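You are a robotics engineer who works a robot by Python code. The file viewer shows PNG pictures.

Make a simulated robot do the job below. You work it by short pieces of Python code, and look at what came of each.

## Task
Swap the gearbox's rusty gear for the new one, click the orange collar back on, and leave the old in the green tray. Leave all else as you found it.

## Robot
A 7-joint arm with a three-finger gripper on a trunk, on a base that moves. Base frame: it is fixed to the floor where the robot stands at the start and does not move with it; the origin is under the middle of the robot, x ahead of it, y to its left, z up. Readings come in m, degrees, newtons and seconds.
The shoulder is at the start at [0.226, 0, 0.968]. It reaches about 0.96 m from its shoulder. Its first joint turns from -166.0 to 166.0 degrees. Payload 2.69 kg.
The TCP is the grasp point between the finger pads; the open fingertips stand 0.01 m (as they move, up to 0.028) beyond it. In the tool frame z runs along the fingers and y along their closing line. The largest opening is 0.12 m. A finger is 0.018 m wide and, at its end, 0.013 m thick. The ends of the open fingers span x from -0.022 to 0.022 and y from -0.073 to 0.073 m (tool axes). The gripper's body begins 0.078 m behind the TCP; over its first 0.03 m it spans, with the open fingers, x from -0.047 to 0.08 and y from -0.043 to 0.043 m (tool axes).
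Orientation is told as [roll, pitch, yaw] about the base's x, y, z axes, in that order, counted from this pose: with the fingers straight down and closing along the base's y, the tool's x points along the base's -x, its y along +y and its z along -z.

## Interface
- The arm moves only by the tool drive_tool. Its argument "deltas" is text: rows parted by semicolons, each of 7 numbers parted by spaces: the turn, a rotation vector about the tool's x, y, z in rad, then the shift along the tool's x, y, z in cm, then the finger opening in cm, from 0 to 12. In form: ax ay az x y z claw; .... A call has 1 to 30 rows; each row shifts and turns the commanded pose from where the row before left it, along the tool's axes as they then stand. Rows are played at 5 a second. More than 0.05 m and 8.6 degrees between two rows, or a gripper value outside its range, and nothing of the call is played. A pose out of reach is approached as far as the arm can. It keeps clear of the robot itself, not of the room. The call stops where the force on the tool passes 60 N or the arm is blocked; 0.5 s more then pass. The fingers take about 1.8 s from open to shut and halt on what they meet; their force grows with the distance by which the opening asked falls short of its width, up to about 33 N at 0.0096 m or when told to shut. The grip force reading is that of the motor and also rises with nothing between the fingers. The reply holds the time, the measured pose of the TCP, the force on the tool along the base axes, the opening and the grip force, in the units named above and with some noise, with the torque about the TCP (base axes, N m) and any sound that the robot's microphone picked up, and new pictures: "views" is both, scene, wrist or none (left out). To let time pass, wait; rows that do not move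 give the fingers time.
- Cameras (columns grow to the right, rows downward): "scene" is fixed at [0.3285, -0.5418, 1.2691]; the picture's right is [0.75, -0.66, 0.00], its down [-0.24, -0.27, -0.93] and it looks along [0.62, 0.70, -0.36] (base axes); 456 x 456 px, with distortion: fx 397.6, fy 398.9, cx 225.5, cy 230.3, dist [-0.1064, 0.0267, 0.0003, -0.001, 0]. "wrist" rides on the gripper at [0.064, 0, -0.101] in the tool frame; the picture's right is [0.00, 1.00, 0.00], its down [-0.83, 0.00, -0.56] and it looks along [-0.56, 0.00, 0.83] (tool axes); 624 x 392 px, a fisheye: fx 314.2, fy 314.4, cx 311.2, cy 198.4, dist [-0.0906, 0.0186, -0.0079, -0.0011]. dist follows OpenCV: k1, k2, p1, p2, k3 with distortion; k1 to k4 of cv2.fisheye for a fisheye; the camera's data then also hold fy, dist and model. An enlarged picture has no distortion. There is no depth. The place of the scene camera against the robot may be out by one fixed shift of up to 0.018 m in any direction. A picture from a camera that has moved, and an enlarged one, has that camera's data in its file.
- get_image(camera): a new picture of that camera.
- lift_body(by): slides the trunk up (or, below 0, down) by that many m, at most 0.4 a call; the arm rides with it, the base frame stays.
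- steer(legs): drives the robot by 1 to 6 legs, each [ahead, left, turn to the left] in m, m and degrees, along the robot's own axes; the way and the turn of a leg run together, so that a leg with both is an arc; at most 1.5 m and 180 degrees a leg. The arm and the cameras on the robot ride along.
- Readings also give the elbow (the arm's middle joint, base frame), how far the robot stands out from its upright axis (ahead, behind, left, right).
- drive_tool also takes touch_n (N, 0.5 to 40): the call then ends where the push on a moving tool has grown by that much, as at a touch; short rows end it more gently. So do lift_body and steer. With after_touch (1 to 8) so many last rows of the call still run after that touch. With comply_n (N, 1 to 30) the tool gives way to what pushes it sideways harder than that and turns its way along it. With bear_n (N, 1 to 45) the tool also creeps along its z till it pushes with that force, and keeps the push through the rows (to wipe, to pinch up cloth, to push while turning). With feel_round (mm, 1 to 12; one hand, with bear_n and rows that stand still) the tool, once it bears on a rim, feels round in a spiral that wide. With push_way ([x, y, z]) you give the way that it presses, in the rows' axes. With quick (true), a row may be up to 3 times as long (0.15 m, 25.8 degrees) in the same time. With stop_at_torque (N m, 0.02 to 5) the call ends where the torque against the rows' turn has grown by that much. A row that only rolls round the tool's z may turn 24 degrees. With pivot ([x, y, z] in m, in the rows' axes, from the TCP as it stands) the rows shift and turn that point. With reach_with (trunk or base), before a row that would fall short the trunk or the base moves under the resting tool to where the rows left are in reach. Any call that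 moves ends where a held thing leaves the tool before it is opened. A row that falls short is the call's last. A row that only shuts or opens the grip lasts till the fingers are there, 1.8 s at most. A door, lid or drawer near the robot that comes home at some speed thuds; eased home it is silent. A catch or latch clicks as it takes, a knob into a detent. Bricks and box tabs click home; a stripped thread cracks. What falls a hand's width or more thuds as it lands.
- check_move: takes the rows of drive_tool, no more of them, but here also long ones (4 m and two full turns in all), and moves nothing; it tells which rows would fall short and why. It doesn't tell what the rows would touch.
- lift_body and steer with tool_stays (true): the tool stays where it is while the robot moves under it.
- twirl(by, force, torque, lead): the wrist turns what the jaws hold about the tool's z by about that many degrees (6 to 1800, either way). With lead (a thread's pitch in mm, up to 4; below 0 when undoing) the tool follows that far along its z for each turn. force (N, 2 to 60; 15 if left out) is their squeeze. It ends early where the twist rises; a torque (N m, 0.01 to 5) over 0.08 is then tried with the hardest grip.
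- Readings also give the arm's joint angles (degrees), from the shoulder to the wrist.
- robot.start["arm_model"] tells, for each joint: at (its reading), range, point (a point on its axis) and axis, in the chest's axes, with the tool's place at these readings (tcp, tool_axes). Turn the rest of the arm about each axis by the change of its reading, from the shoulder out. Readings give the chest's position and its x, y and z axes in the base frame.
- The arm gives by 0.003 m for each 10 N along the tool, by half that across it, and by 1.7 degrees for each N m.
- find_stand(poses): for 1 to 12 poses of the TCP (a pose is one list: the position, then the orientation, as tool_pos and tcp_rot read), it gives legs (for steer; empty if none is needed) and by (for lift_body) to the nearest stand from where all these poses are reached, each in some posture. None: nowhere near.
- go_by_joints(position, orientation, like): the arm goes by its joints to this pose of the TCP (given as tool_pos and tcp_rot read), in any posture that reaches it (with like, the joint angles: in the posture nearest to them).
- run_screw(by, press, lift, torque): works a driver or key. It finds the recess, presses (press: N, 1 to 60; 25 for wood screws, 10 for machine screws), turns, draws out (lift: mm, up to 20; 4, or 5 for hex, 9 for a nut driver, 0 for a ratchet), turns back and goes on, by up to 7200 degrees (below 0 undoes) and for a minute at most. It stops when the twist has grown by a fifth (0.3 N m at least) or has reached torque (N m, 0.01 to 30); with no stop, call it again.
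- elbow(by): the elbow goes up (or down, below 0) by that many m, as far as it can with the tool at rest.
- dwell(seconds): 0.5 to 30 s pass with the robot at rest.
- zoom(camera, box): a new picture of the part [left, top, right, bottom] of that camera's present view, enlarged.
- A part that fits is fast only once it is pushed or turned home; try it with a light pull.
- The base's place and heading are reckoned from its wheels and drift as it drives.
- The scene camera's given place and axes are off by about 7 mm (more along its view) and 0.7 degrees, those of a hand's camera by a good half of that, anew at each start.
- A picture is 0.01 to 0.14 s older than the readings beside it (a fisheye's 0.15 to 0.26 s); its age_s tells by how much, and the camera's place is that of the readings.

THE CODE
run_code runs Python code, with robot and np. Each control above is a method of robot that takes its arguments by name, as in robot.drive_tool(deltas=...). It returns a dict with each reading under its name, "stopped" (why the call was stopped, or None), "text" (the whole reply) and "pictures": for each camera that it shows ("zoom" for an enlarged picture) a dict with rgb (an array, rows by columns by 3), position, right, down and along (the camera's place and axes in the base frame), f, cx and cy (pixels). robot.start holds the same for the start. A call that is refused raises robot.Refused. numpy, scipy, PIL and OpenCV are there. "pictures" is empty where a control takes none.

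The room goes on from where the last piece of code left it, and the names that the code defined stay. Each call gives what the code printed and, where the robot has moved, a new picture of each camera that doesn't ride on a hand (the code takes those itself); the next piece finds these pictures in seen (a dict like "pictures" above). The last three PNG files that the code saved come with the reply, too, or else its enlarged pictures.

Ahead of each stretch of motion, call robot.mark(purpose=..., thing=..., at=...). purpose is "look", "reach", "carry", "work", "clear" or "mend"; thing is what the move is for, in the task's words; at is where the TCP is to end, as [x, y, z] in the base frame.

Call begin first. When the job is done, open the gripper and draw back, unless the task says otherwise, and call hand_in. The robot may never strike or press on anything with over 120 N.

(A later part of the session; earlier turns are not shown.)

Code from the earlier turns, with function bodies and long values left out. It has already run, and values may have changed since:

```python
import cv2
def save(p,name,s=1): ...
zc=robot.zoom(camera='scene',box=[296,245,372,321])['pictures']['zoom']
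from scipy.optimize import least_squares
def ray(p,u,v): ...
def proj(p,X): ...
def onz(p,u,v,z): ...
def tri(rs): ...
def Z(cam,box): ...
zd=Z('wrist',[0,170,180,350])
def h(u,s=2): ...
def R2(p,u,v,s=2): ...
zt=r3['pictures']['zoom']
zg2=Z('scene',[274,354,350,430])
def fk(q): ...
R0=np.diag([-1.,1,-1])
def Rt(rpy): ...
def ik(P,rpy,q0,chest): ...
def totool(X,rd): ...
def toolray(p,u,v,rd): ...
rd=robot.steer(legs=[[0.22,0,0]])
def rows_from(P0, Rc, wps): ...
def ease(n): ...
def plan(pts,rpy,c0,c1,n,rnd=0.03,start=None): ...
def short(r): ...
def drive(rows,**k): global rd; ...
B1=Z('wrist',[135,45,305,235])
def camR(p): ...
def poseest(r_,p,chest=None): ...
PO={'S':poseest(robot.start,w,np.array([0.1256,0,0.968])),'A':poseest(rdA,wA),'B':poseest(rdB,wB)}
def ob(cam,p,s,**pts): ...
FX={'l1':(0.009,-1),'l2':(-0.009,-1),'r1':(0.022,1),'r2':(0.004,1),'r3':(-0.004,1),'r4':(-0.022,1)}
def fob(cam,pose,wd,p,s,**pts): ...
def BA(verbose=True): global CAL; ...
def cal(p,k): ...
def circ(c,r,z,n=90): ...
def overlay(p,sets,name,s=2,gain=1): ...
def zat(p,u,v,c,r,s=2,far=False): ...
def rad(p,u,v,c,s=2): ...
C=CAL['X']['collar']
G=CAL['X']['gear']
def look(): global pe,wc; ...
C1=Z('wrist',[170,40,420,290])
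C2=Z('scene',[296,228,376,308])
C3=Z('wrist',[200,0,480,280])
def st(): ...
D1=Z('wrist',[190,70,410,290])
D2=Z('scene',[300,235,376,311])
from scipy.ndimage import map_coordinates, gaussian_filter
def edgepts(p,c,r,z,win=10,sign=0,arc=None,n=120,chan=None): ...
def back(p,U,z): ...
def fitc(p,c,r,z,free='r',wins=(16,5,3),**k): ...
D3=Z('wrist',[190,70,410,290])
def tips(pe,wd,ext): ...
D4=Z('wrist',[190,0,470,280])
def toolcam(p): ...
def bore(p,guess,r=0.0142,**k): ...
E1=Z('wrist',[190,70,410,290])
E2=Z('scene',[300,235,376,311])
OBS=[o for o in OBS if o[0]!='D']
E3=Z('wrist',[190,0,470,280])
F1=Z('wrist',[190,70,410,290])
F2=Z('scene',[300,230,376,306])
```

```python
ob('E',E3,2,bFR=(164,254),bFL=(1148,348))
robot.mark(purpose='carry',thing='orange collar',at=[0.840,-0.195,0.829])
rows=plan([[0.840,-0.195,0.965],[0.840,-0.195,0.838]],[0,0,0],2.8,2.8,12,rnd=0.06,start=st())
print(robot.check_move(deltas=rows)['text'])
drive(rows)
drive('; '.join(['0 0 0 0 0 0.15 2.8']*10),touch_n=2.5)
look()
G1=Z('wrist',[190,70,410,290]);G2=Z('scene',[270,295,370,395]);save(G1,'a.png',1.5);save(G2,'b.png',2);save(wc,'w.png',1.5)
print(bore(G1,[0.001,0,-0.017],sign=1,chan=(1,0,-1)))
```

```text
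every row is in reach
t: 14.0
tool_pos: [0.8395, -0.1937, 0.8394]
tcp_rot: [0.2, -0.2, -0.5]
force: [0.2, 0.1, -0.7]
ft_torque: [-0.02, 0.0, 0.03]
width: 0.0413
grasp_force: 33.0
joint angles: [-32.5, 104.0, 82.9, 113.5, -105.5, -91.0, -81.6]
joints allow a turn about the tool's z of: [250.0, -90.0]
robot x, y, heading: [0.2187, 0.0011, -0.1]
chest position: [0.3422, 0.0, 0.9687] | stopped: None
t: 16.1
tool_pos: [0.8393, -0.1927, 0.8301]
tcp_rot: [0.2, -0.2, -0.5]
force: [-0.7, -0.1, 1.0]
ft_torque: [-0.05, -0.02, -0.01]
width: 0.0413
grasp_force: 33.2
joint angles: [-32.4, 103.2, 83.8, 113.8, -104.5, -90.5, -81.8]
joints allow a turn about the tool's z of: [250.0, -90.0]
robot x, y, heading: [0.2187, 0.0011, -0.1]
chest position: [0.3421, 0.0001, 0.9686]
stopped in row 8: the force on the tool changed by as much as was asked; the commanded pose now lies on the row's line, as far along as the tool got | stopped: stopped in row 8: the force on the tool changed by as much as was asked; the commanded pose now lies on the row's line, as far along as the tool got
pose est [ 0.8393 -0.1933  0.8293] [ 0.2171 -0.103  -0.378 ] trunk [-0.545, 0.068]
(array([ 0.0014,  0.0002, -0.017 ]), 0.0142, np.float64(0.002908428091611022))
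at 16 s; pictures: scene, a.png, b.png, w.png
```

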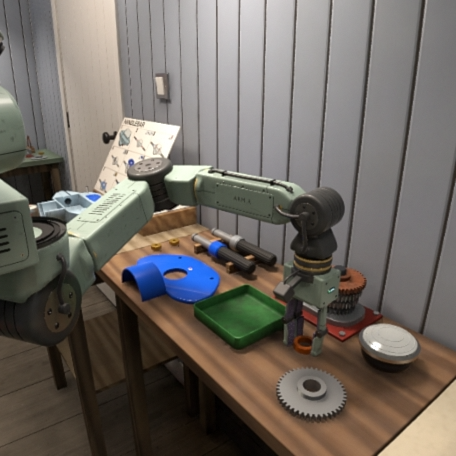

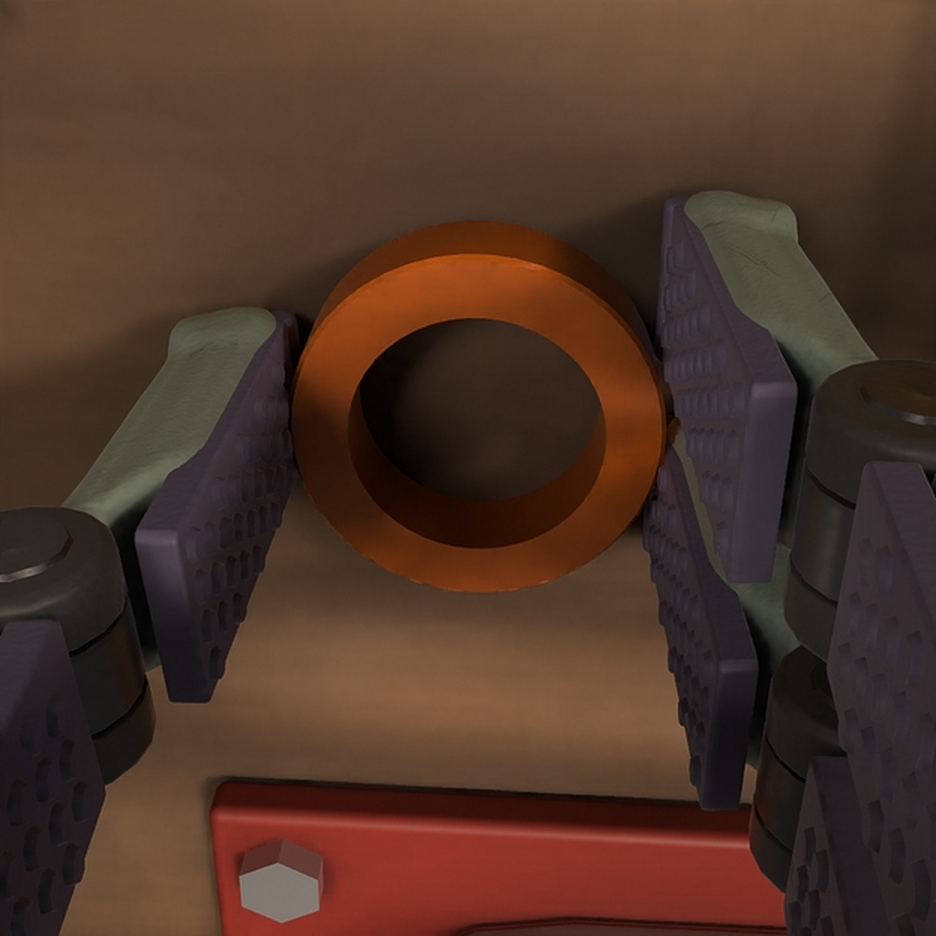

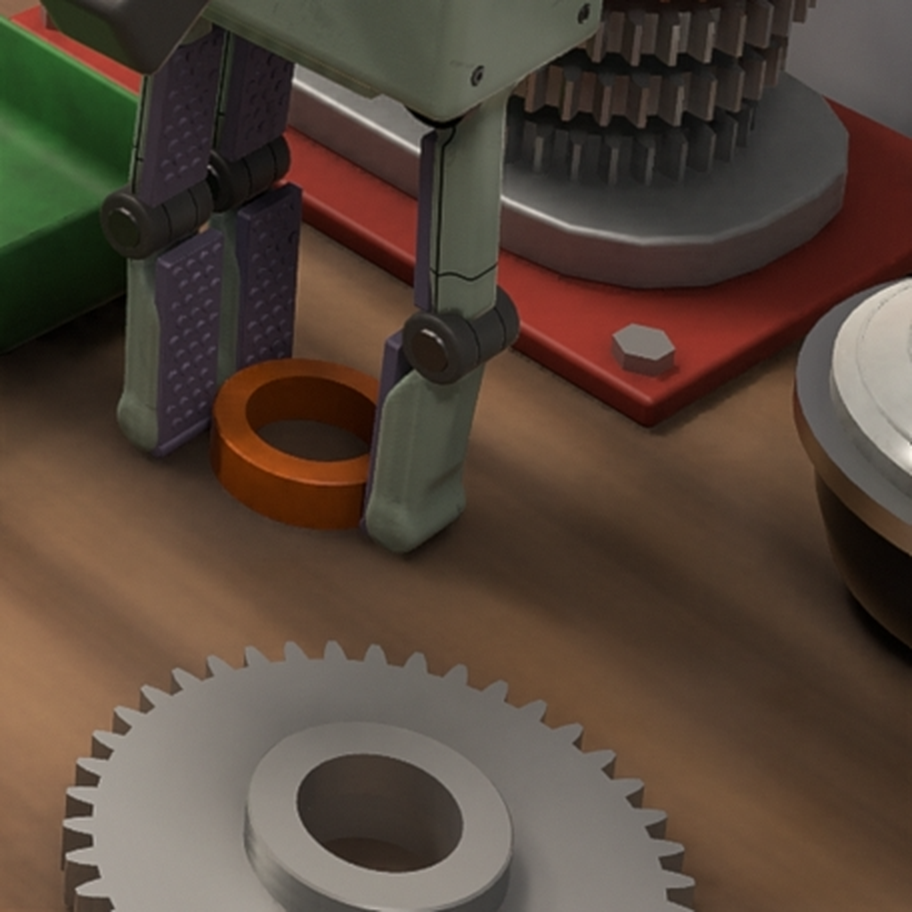

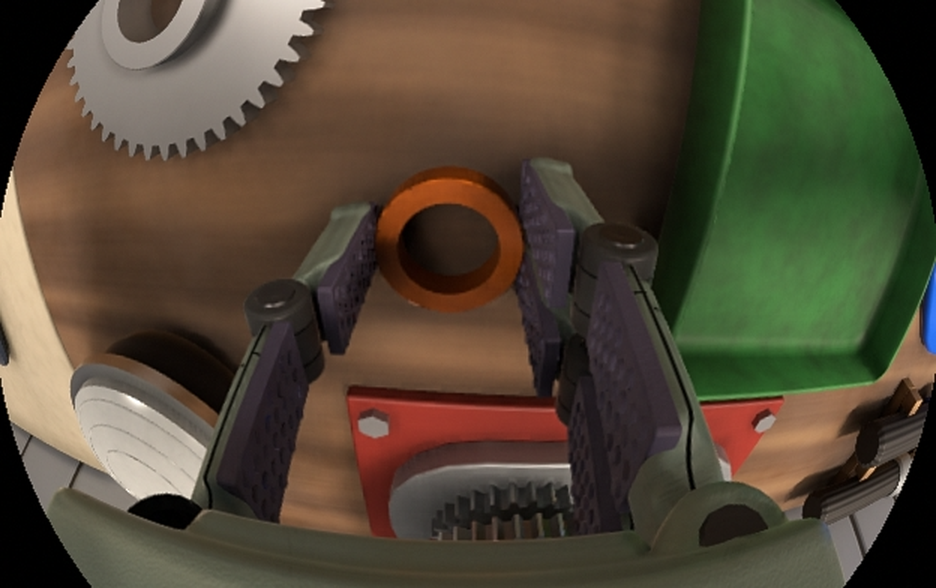

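```python
PO['G']=pe;peG=pe
G3=Z('wrist',[30,0,230,130]);G4=Z('wrist',[220,60,560,330])
robot.mark(purpose='clear',thing='orange collar',at=[0.8393,-0.1933,0.87])
drive('0 0 0 0 0 0 5.8')
robot.mark(purpose='reach',thing='rusty gear',at=[0.977,-0.1657,0.919])
rows=plan([[0.8393,-0.1933,0.968],[0.9770,-0.1657,0.968],[0.9770,-0.1657,0.934]],[0,0,0],6.0,6.0,14,rnd=0.05,start=st()).replace('6.00000','5.8')
print(robot.check_move(deltas=rows)['text'])
drive(rows+'; 0 0 0 0 0 0 5.8; 0 0 0 0 0 0 5.8')
look()
H1=Z('wrist',[190,60,410,280]);H2=Z('scene',[300,235,376,311])
Sh=np.array([0.977,-0.1657,0.8985])
overlay(cal(H1,pe),[circ(Sh,0.0229,0.8985),circ(Sh,0.0142,0.8985)],'a.png');save(H2,'b.png',2);save(G3,'c.png',1.5)
```

```text
t: 16.9
tool_pos: [0.8393, -0.1927, 0.8301]
tcp_rot: [0.2, -0.2, -0.5]
force: [0.7, 0.5, -0.7]
mean force: [-0.21, 0.07, 0.25]
ft_torque: [-0.01, -0.02, 0.01]
width: 0.0577
grasp_force: 0.0
joint angles: [-32.4, 103.2, 83.8, 113.8, -104.5, -90.5, -81.8]
joints allow a turn about the tool's z of: [250.0, -90.0]
robot x, y, heading: [0.2187, 0.0011, -0.1]
chest position: [0.3422, 0.0, 0.9686] | stopped: None
every row is in reach
t: 20.2
tool_pos: [0.9771, -0.1653, 0.934]
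tcp_rot: [0.1, -0.1, 0.0]
force: [0.5, -0.2, -0.6]
mean force: [0.03, -0.04, -0.19]
ft_torque: [0.02, 0.01, -0.01]
width: 0.0577
grasp_force: 0.0
joint angles: [-25.4, 107.9, 80.2, 80.6, -106.3, -102.2, -58.6]
joints allow a turn about the tool's z of: [230.0, -120.0]
robot x, y, heading: [0.2187, 0.0011, -0.1]
chest position: [0.3422, 0.0001, 0.968] | stopped: None
pose est [ 0.9771 -0.1656  0.934 ] [ 0.1223 -0.0676  0.1588] trunk [-0.545, 0.068]
at 20 s; pictures: scene, a.png, b.png, c.png
```

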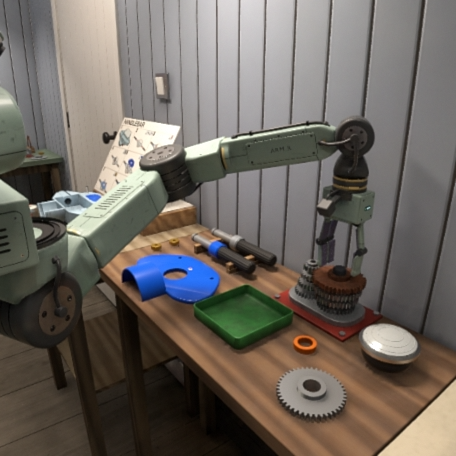

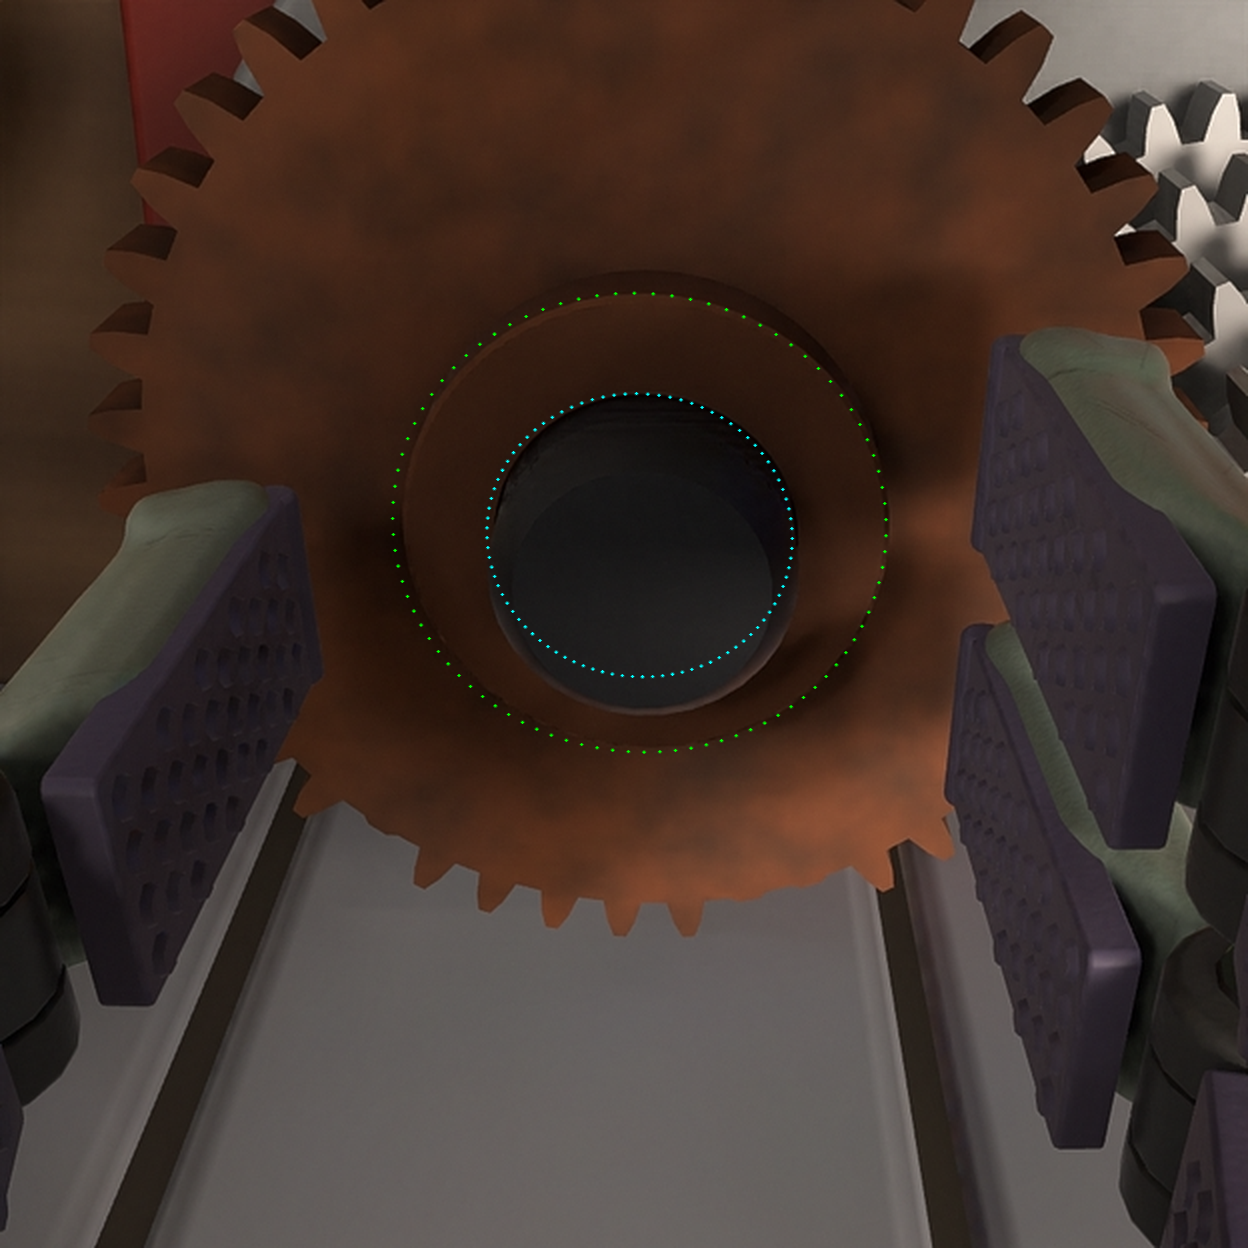

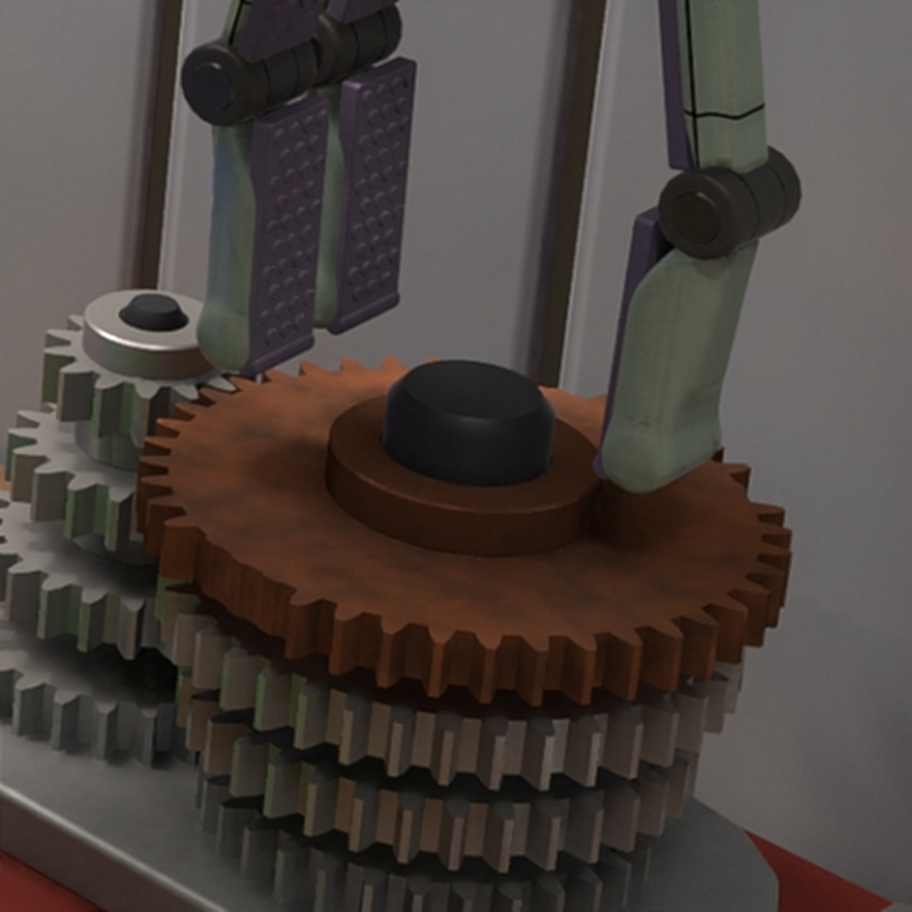

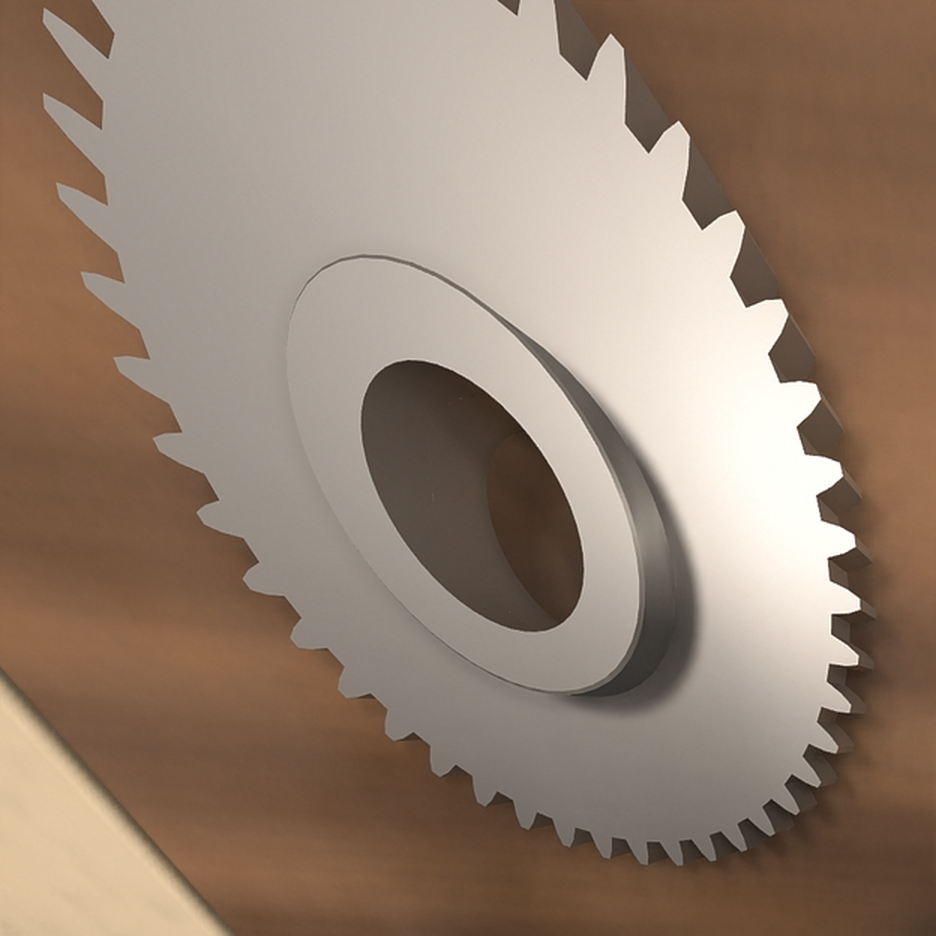

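```python
PO['H']=pe;peH=pe;H3=Z('wrist',[190,0,470,280])
rows=plan([[0.9772,-0.1652,0.9192]],None,5.8,5.4,3,start=st())
drive(rows+'; 0 0 0 0 0 0 5.4; 0 0 0 0 0 0 3.2; 0 0 0 0 0 0 3.2; 0 0 0 0 0 0 3.2')
look();peI=pe
I1=Z('wrist',[180,0,480,300]);I2=Z('scene',[300,235,376,311])
overlay(cal(I1,pe),[circ(Sh,0.0229,0.8985),circ(Sh,0.0142,0.8985)],'a.png');save(I2,'b.png',2)
```

```text
t: 22.5
tool_pos: [0.9769, -0.1653, 0.9195]
tcp_rot: [0.0, 0.2, 0.1]
force: [-0.3, -2.7, 0.9]
mean force: [0.07, -1.4, 0.23]
ft_torque: [-0.05, -0.05, 0.02]
width: 0.0453
grasp_force: 32.8
joint angles: [-25.9, 106.6, 80.6, 82.0, -105.5, -101.2, -59.2]
joints allow a turn about the tool's z of: [230.0, -120.0]
robot x, y, heading: [0.2187, 0.0011, -0.1]
chest position: [0.3422, -0.0001, 0.968] | stopped: None
pose est [ 0.9764 -0.1654  0.9198] [-0.0438  0.0863  0.1909] trunk [-0.545, 0.068]
at 23 s; pictures: scene, a.png, b.png
```

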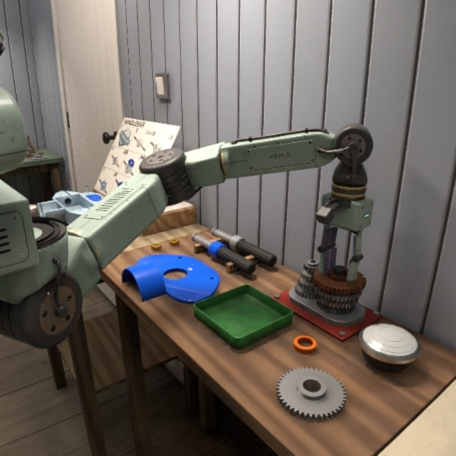

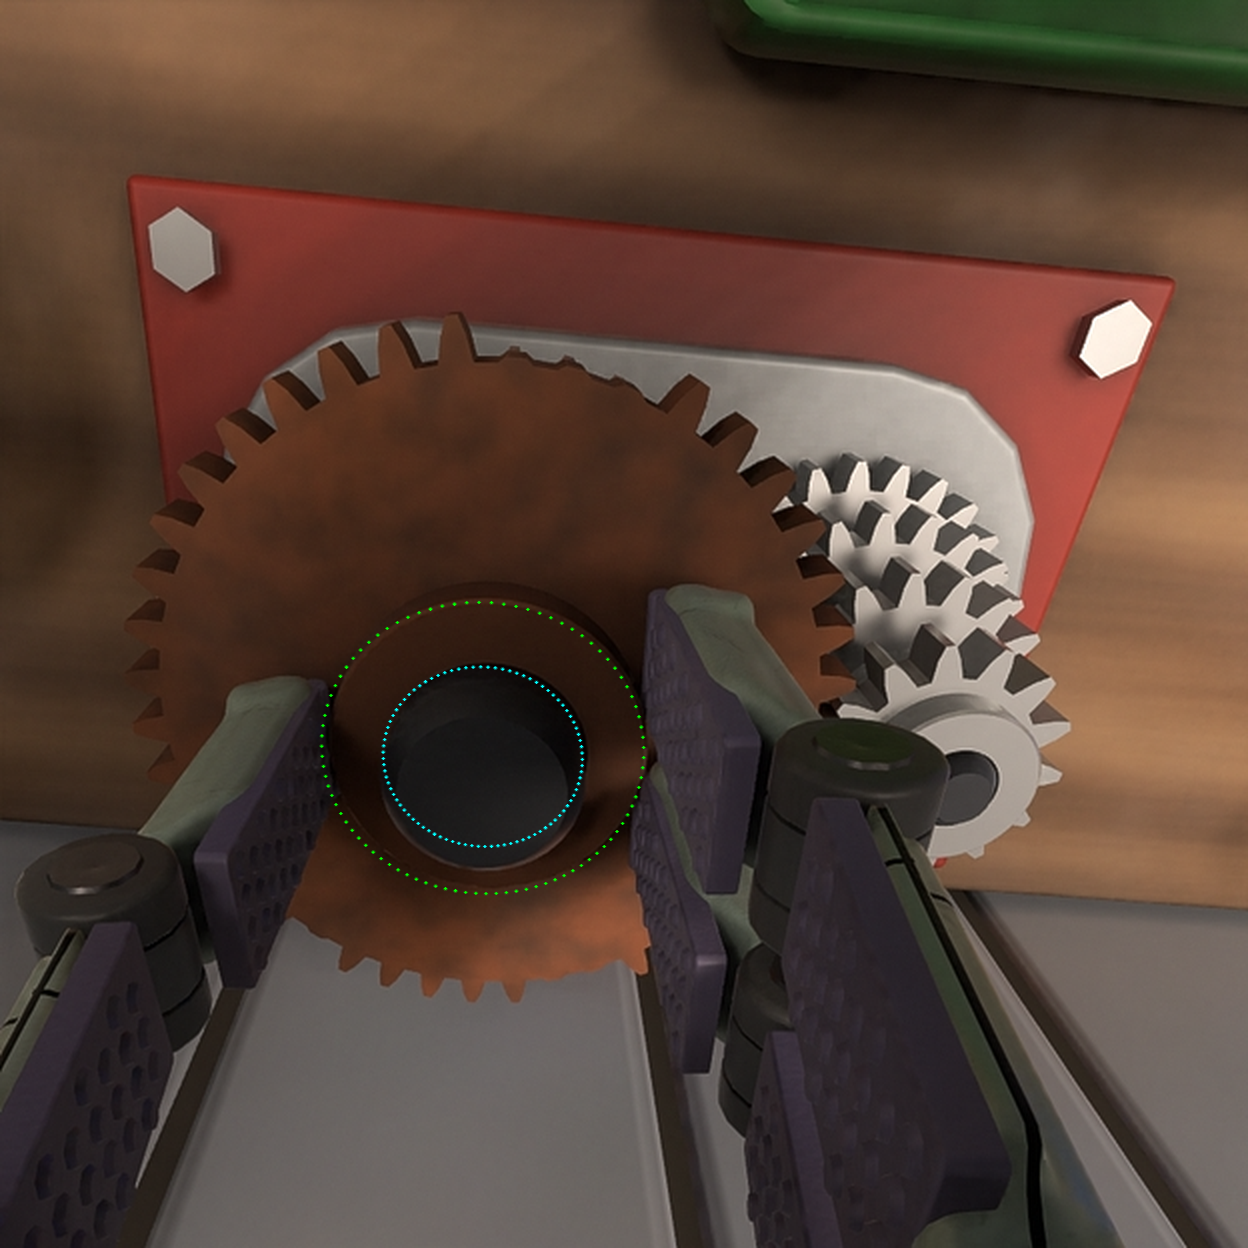

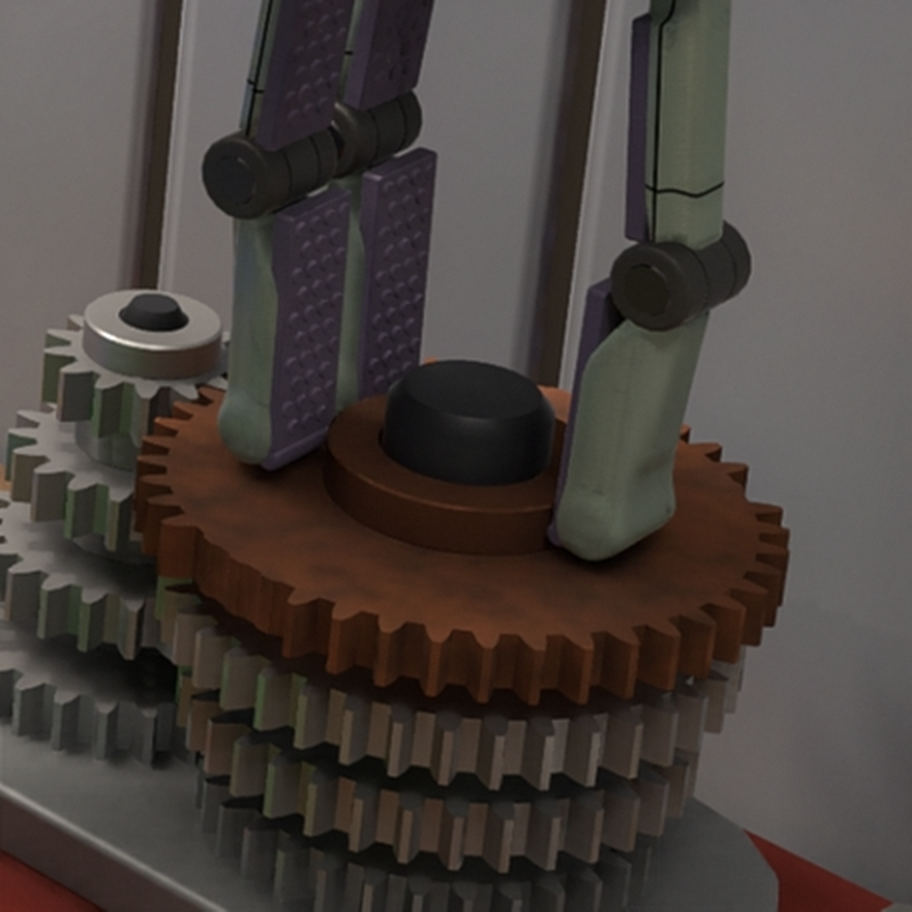

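```python
PO['I']=peI;ob('I',I1,2,bFR=(182,249),bFL=(1116,339))
robot.mark(purpose='work',thing='rusty gear',at=[0.9765,-0.1656,0.968])
drive('0 0 0 0 -0.03 -0.2 3.2; '+'; '.join('0 0 0 0 0 %.2f 3.2'%-d for d in [0.3,0.4,0.5,0.5,0.5,0.6,0.6,0.6,0.5,0.3,0,0]))
look()
J1=Z('wrist',[180,0,480,300]);J2=Z('scene',[296,220,386,310]);save(J1,'a.png',2);save(J2,'b.png',2)
q=cal(zt,'scene')
for z in (0.826,0.830):
    T=np.array([onz(q,u,v,z) for u,v in [(310,189),(193,234),(289,310),(415,251)]]);print(T,T.mean(0))
print(tri([ray(q,310,189),R2(cal(zd,'S'),842,309)]))
```

```text
t: 25.2
tool_pos: [0.9775, -0.1655, 0.9683]
tcp_rot: [0.1, 0.2, 0.0]
force: [-0.6, -0.2, -6.7]
mean force: [-0.04, 0.11, -6.44]
ft_torque: [-0.01, 0.06, 0.01]
width: 0.0453
grasp_force: 32.5
joint angles: [-24.2, 110.2, 78.3, 76.9, -107.8, -105.3, -57.3]
joints allow a turn about the tool's z of: [230.0, -120.0]
robot x, y, heading: [0.2187, 0.0011, -0.1]
chest position: [0.3425, -0.0001, 0.9682] | stopped: None
pose est [ 0.9772 -0.1657  0.9686] [0.0073 0.1638 0.14  ] trunk [-0.545, 0.068]
[[ 0.8967  0.0176  0.826 ]
 [ 0.7553  0.0276  0.826 ]
 [ 0.7429 -0.1146  0.826 ]
 [ 0.8864 -0.1263  0.826 ]] [ 0.8203 -0.0489  0.826 ]
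[[ 0.8914  0.0124  0.83  ]
 [ 0.7514  0.0224  0.83  ]
 [ 0.7391 -0.1186  0.83  ]
 [ 0.8813 -0.1302  0.83  ]] [ 0.8158 -0.0535  0.83  ]
(array([0.8925, 0.013 , 0.8303]), [np.float64(0.0008326606422378206), np.float64(0.0008326606422380398)])
at 25 s; pictures: scene, a.png, b.png
```

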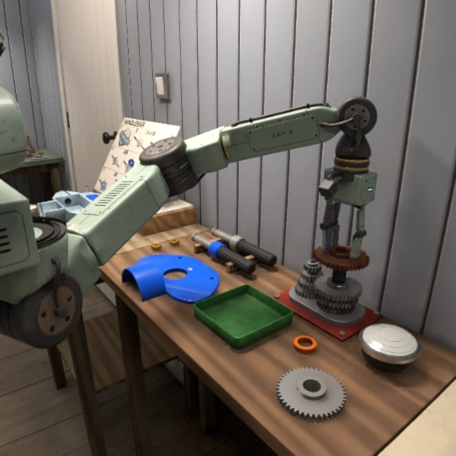

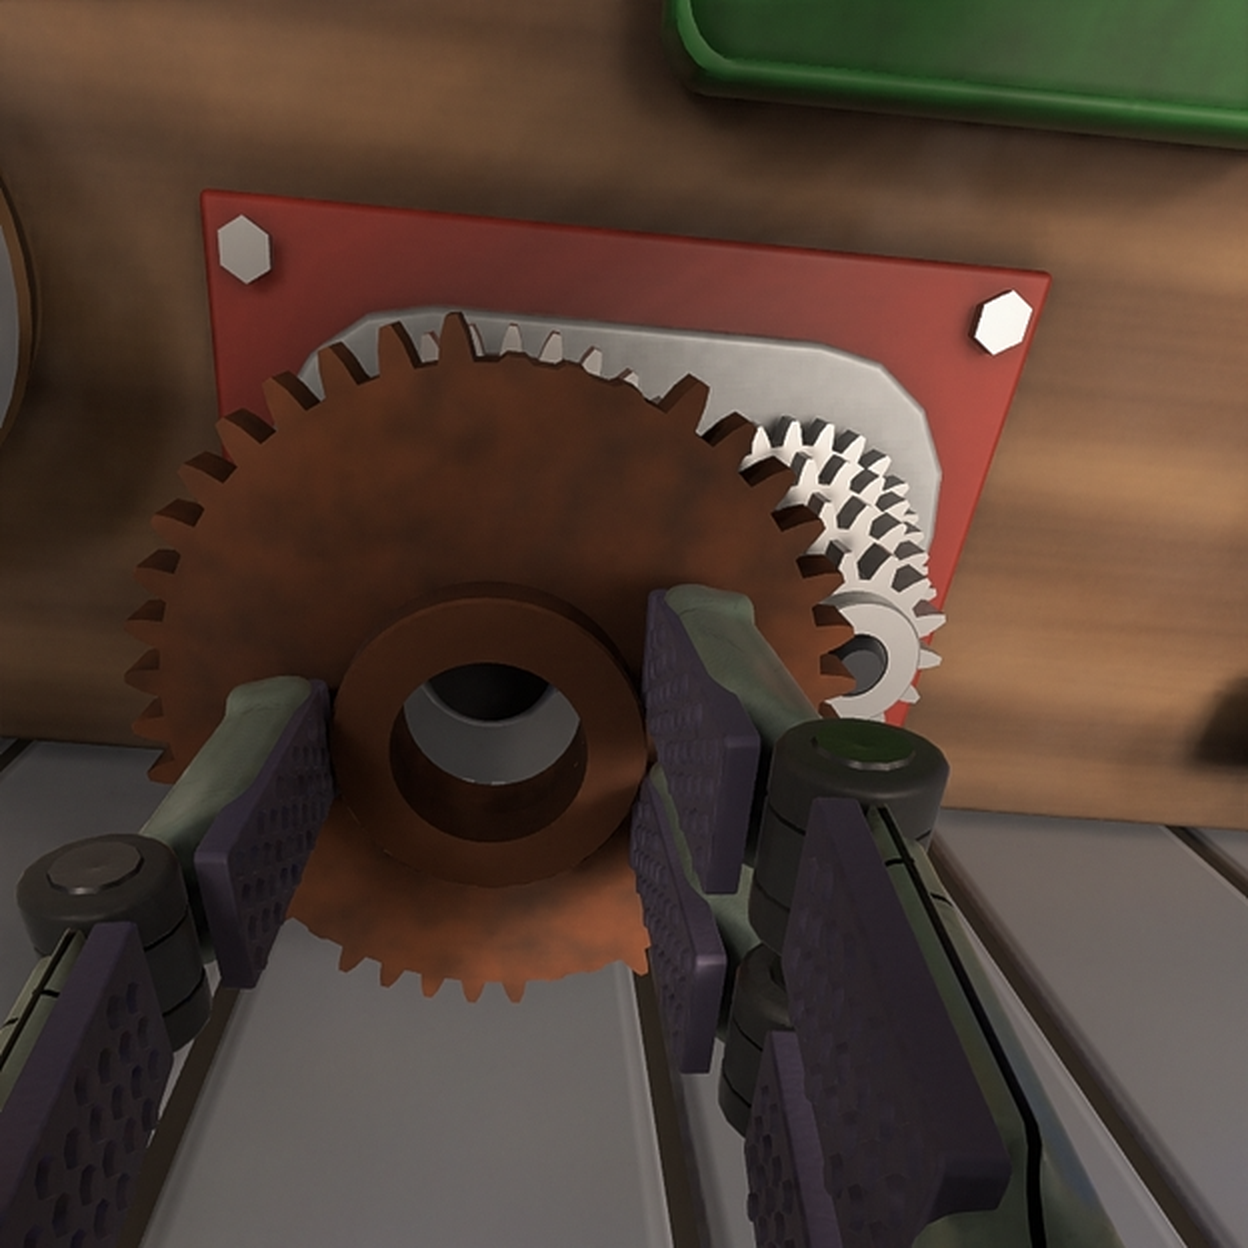

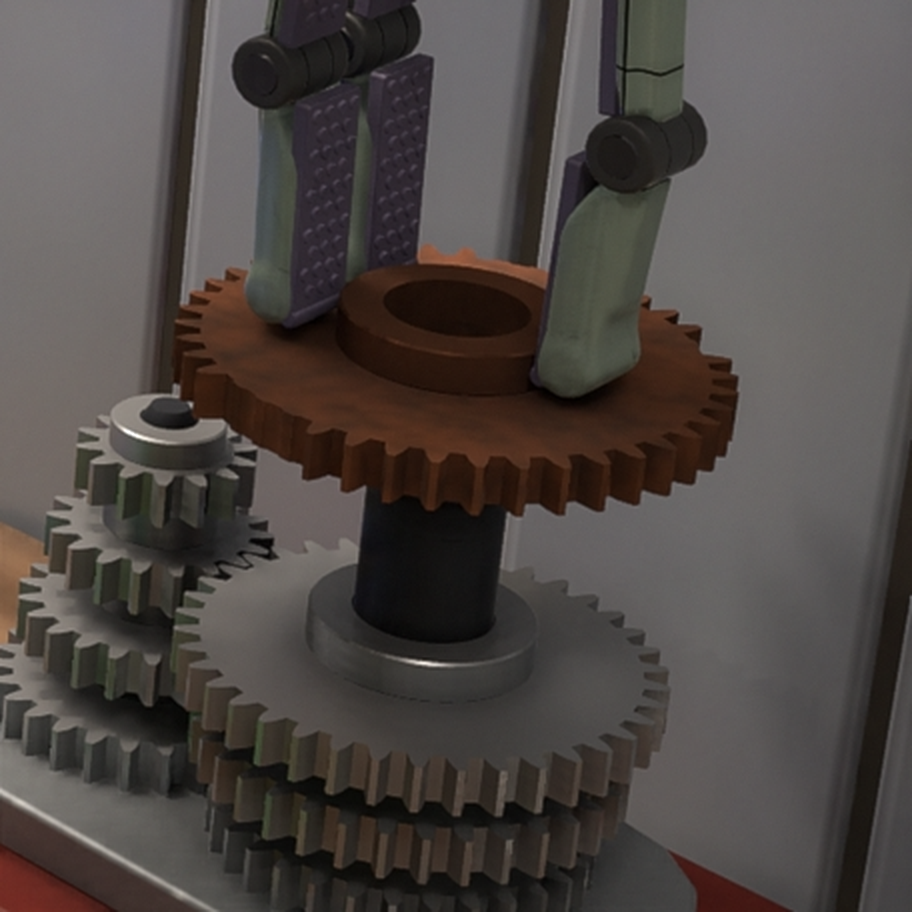

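```python
PO['J']=pe;peJ=pe;ob('J',J1,2,bFR=(244,249),bFL=(1004,323))
robot.mark(purpose='carry',thing='rusty gear',at=[0.816,-0.0535,0.844])
rows=plan([[0.816,-0.0535,0.970],[0.816,-0.0535,0.853]],[0,0,0],3.2,3.2,14,rnd=0.055,start=st())
print(robot.check_move(deltas=rows)['text'])
drive(rows)
if not rd['stopped']:
    drive('; '.join(['0 0 0 0 0 0.15 3.2']*12),touch_n=5)
look()
K2=Z('scene',[185,255,305,375]);save(K2,'b.png',2);save(wc,'w.png',1.5)
```

```text
every row is in reach
t: 28.5
tool_pos: [0.8151, -0.0515, 0.8538]
tcp_rot: [0.1, 0.2, 0.0]
force: [-0.7, -0.2, -6.3]
ft_torque: [0.0, -0.03, -0.04]
width: 0.0453
grasp_force: 33.2
joint angles: [-56.0, 99.7, 75.1, 125.0, -106.7, -96.4, -71.3]
joints allow a turn about the tool's z of: [240.0, -110.0]
robot x, y, heading: [0.2187, 0.0011, -0.1]
chest position: [0.3424, 0.0, 0.9689] | stopped: None
t: 30.6
tool_pos: [0.8158, -0.0526, 0.8457]
tcp_rot: [0.0, 0.2, 0.0]
force: [-0.3, 0.3, -5.7]
ft_torque: [-0.05, -0.01, 0.01]
width: 0.0453
grasp_force: 33.0
joint angles: [-56.0, 99.0, 76.0, 125.2, -105.6, -96.0, -71.3]
joints allow a turn about the tool's z of: [240.0, -110.0]
robot x, y, heading: [0.2187, 0.0011, -0.1]
chest position: [0.3424, 0.0, 0.9689]
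stopped in row 8: the force on the tool changed by as much as was asked; the commanded pose now lies on the row's line, as far along as the tool got | stopped: stopped in row 8: the force on the tool changed by as much as was asked; the commanded pose now lies on the row's line, as far along as the tool got
pose est [ 0.816  -0.053   0.8455] [-0.0461  0.1257  0.1443] trunk [-0.546, 0.067]
at 31 s; pictures: scene, b.png, w.png
```

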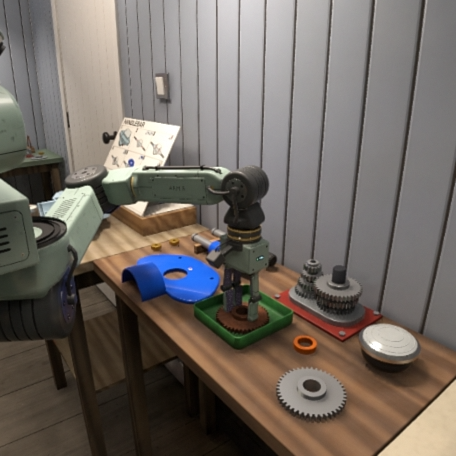

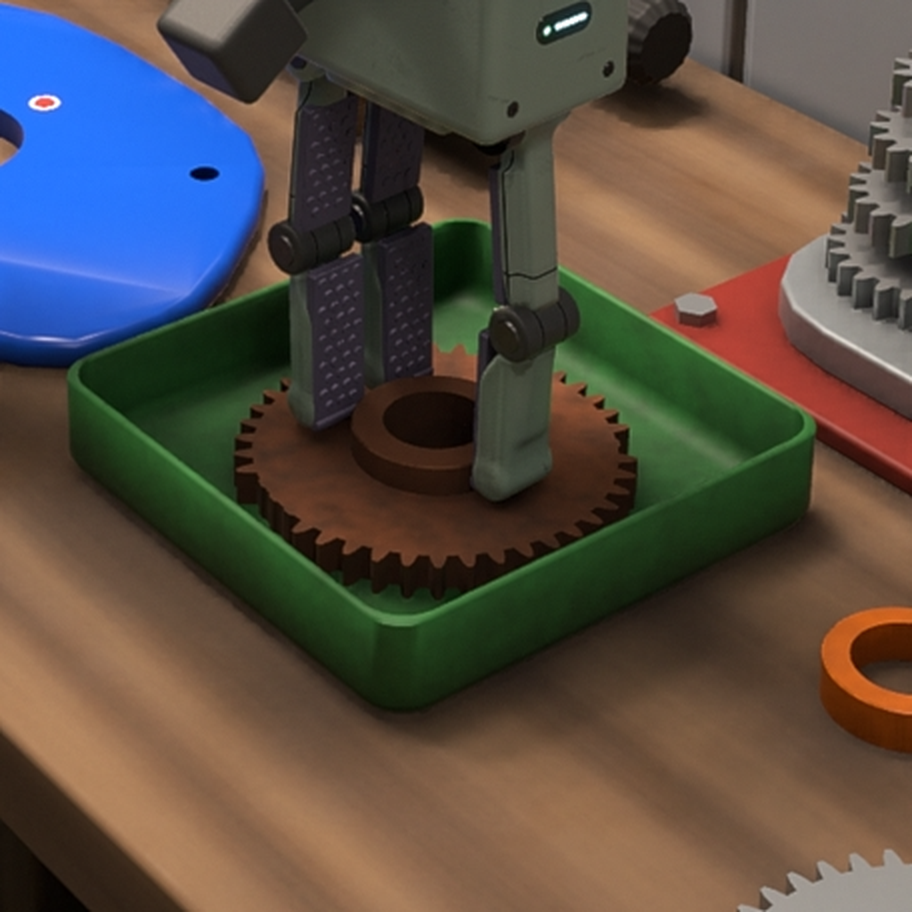

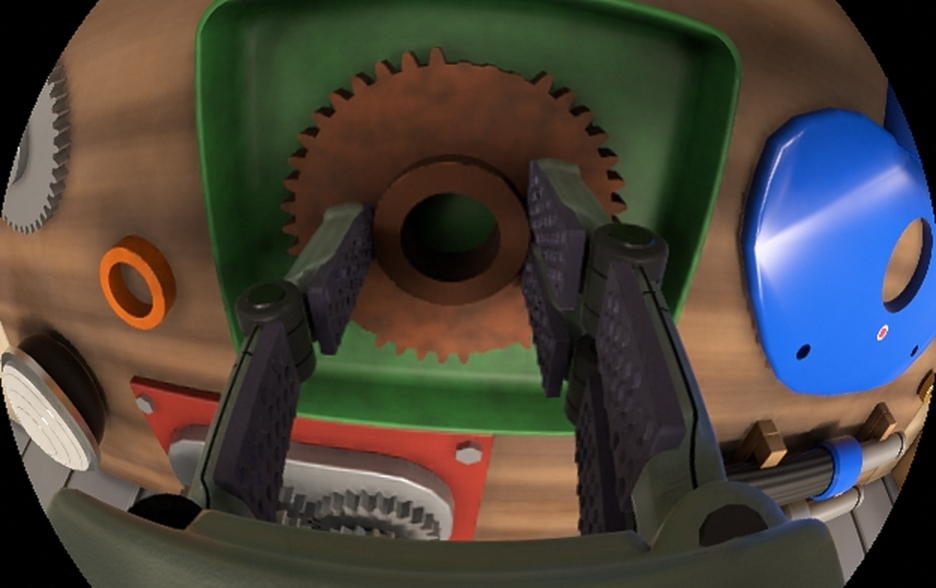

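```python
def rect(p,c,z,half=0.065,res=0.00013):
    n=int(2*half/res);g=(np.arange(n)-n/2+.5)*res
    Y,X=np.meshgrid(g,g)  # columns +y, rows +x
    P=np.stack([c[0]+X,c[1]+Y,np.full_like(X,z)],-1).reshape(-1,3)
    U=proj(p,P).reshape(n,n,2).astype(np.float32)
    return cv2.remap(p['rgb'],U[...,0],U[...,1],cv2.INTER_CUBIC)
def ring(p,c,r,z,n=2520):
    U=proj(p,circ(c,r,z,n));im=p['rgb'].astype(float)
    return np.stack([map_coordinates(im[...,k],[U[:,1],U[:,0]],order=1,cval=np.nan) for k in range(3)],1)
print('new gear G3',fitc(cal(G3,peG),G,0.0142,0.8195,sign=1),fitc(cal(G3,peG),G,0.0142,0.8195,sign=1,free='z'))
Gs=fitc(cal(zg2,'scene'),G,0.0142,0.8195,sign=1);print('scene',Gs)
Gw=fitc(cal(G3,peG),G,0.0142,0.8195,sign=1)[0]
oldc=bore(J1,[0,0,-0.021]);print('old in hand',oldc)
def phase(sig,arcs,N=42):
    a=np.linspace(0,360,len(sig),endpoint=False);out=[]
    for lo,k in arcs:
        m=((a-lo)%360)<k*360/N;s_=sig[m]
        if np.isnan(s_).any(): out.append(np.nan);continue
        zc_=np.sum((s_-s_.mean())*np.exp(1j*N*np.radians(a[m])));out.append(np.degrees(np.angle(zc_))/N%(360/N))
    return np.array(out)
v=ring(cal(zg2,'scene'),Gs[0],0.052,0.8113);sig=np.clip(v[:,2],95,130)
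print('N',np.argmax(np.abs(np.fft.rfft(sig-sig.mean()))[10:])+10)
print('new scene',phase(sig,[(a,7) for a in range(0,360,60)]))
v=ring(cal(G3,peG),Gw,0.052,0.8113);print('new wrist',phase(np.clip(v[:,2],105,135),[(a,7) for a in range(0,360,60)]))
a=rect(cal(C3,PO['C']),[0.977,-0.1453],0.8895,0.085,0.00017);b=rect(cal(zg2,'scene'),Gs[0],0.8113);c=rect(cal(B1,'B'),[0.977,-0.1453],0.8895,0.085,0.00017)
save(a,'a.png');save(b,'b.png');save(c,'c.png')
```

```text
new gear G3 (array([ 0.7529, -0.2734,  0.8195]), np.float64(0.014080519113264339), np.float64(0.0008222000677992822)) (array([ 0.7526, -0.2742,  0.8186]), 0.0142, np.float64(0.0008040311713815307))
scene (array([ 0.752 , -0.275 ,  0.8195]), np.float64(0.014249858453937262), np.float64(0.002580691009673383))
old in hand (array([ 0.0002,  0.0005, -0.0219]), 0.0142, np.float64(0.00890845814696499))
N 42
new scene [2.2852 2.9619 3.1961 2.4549 1.7476 1.756 ]
new wrist [2.5625 2.2276    nan    nan 2.4542 2.6903]
at 31 s; pictures: a.png, b.png, c.png
```

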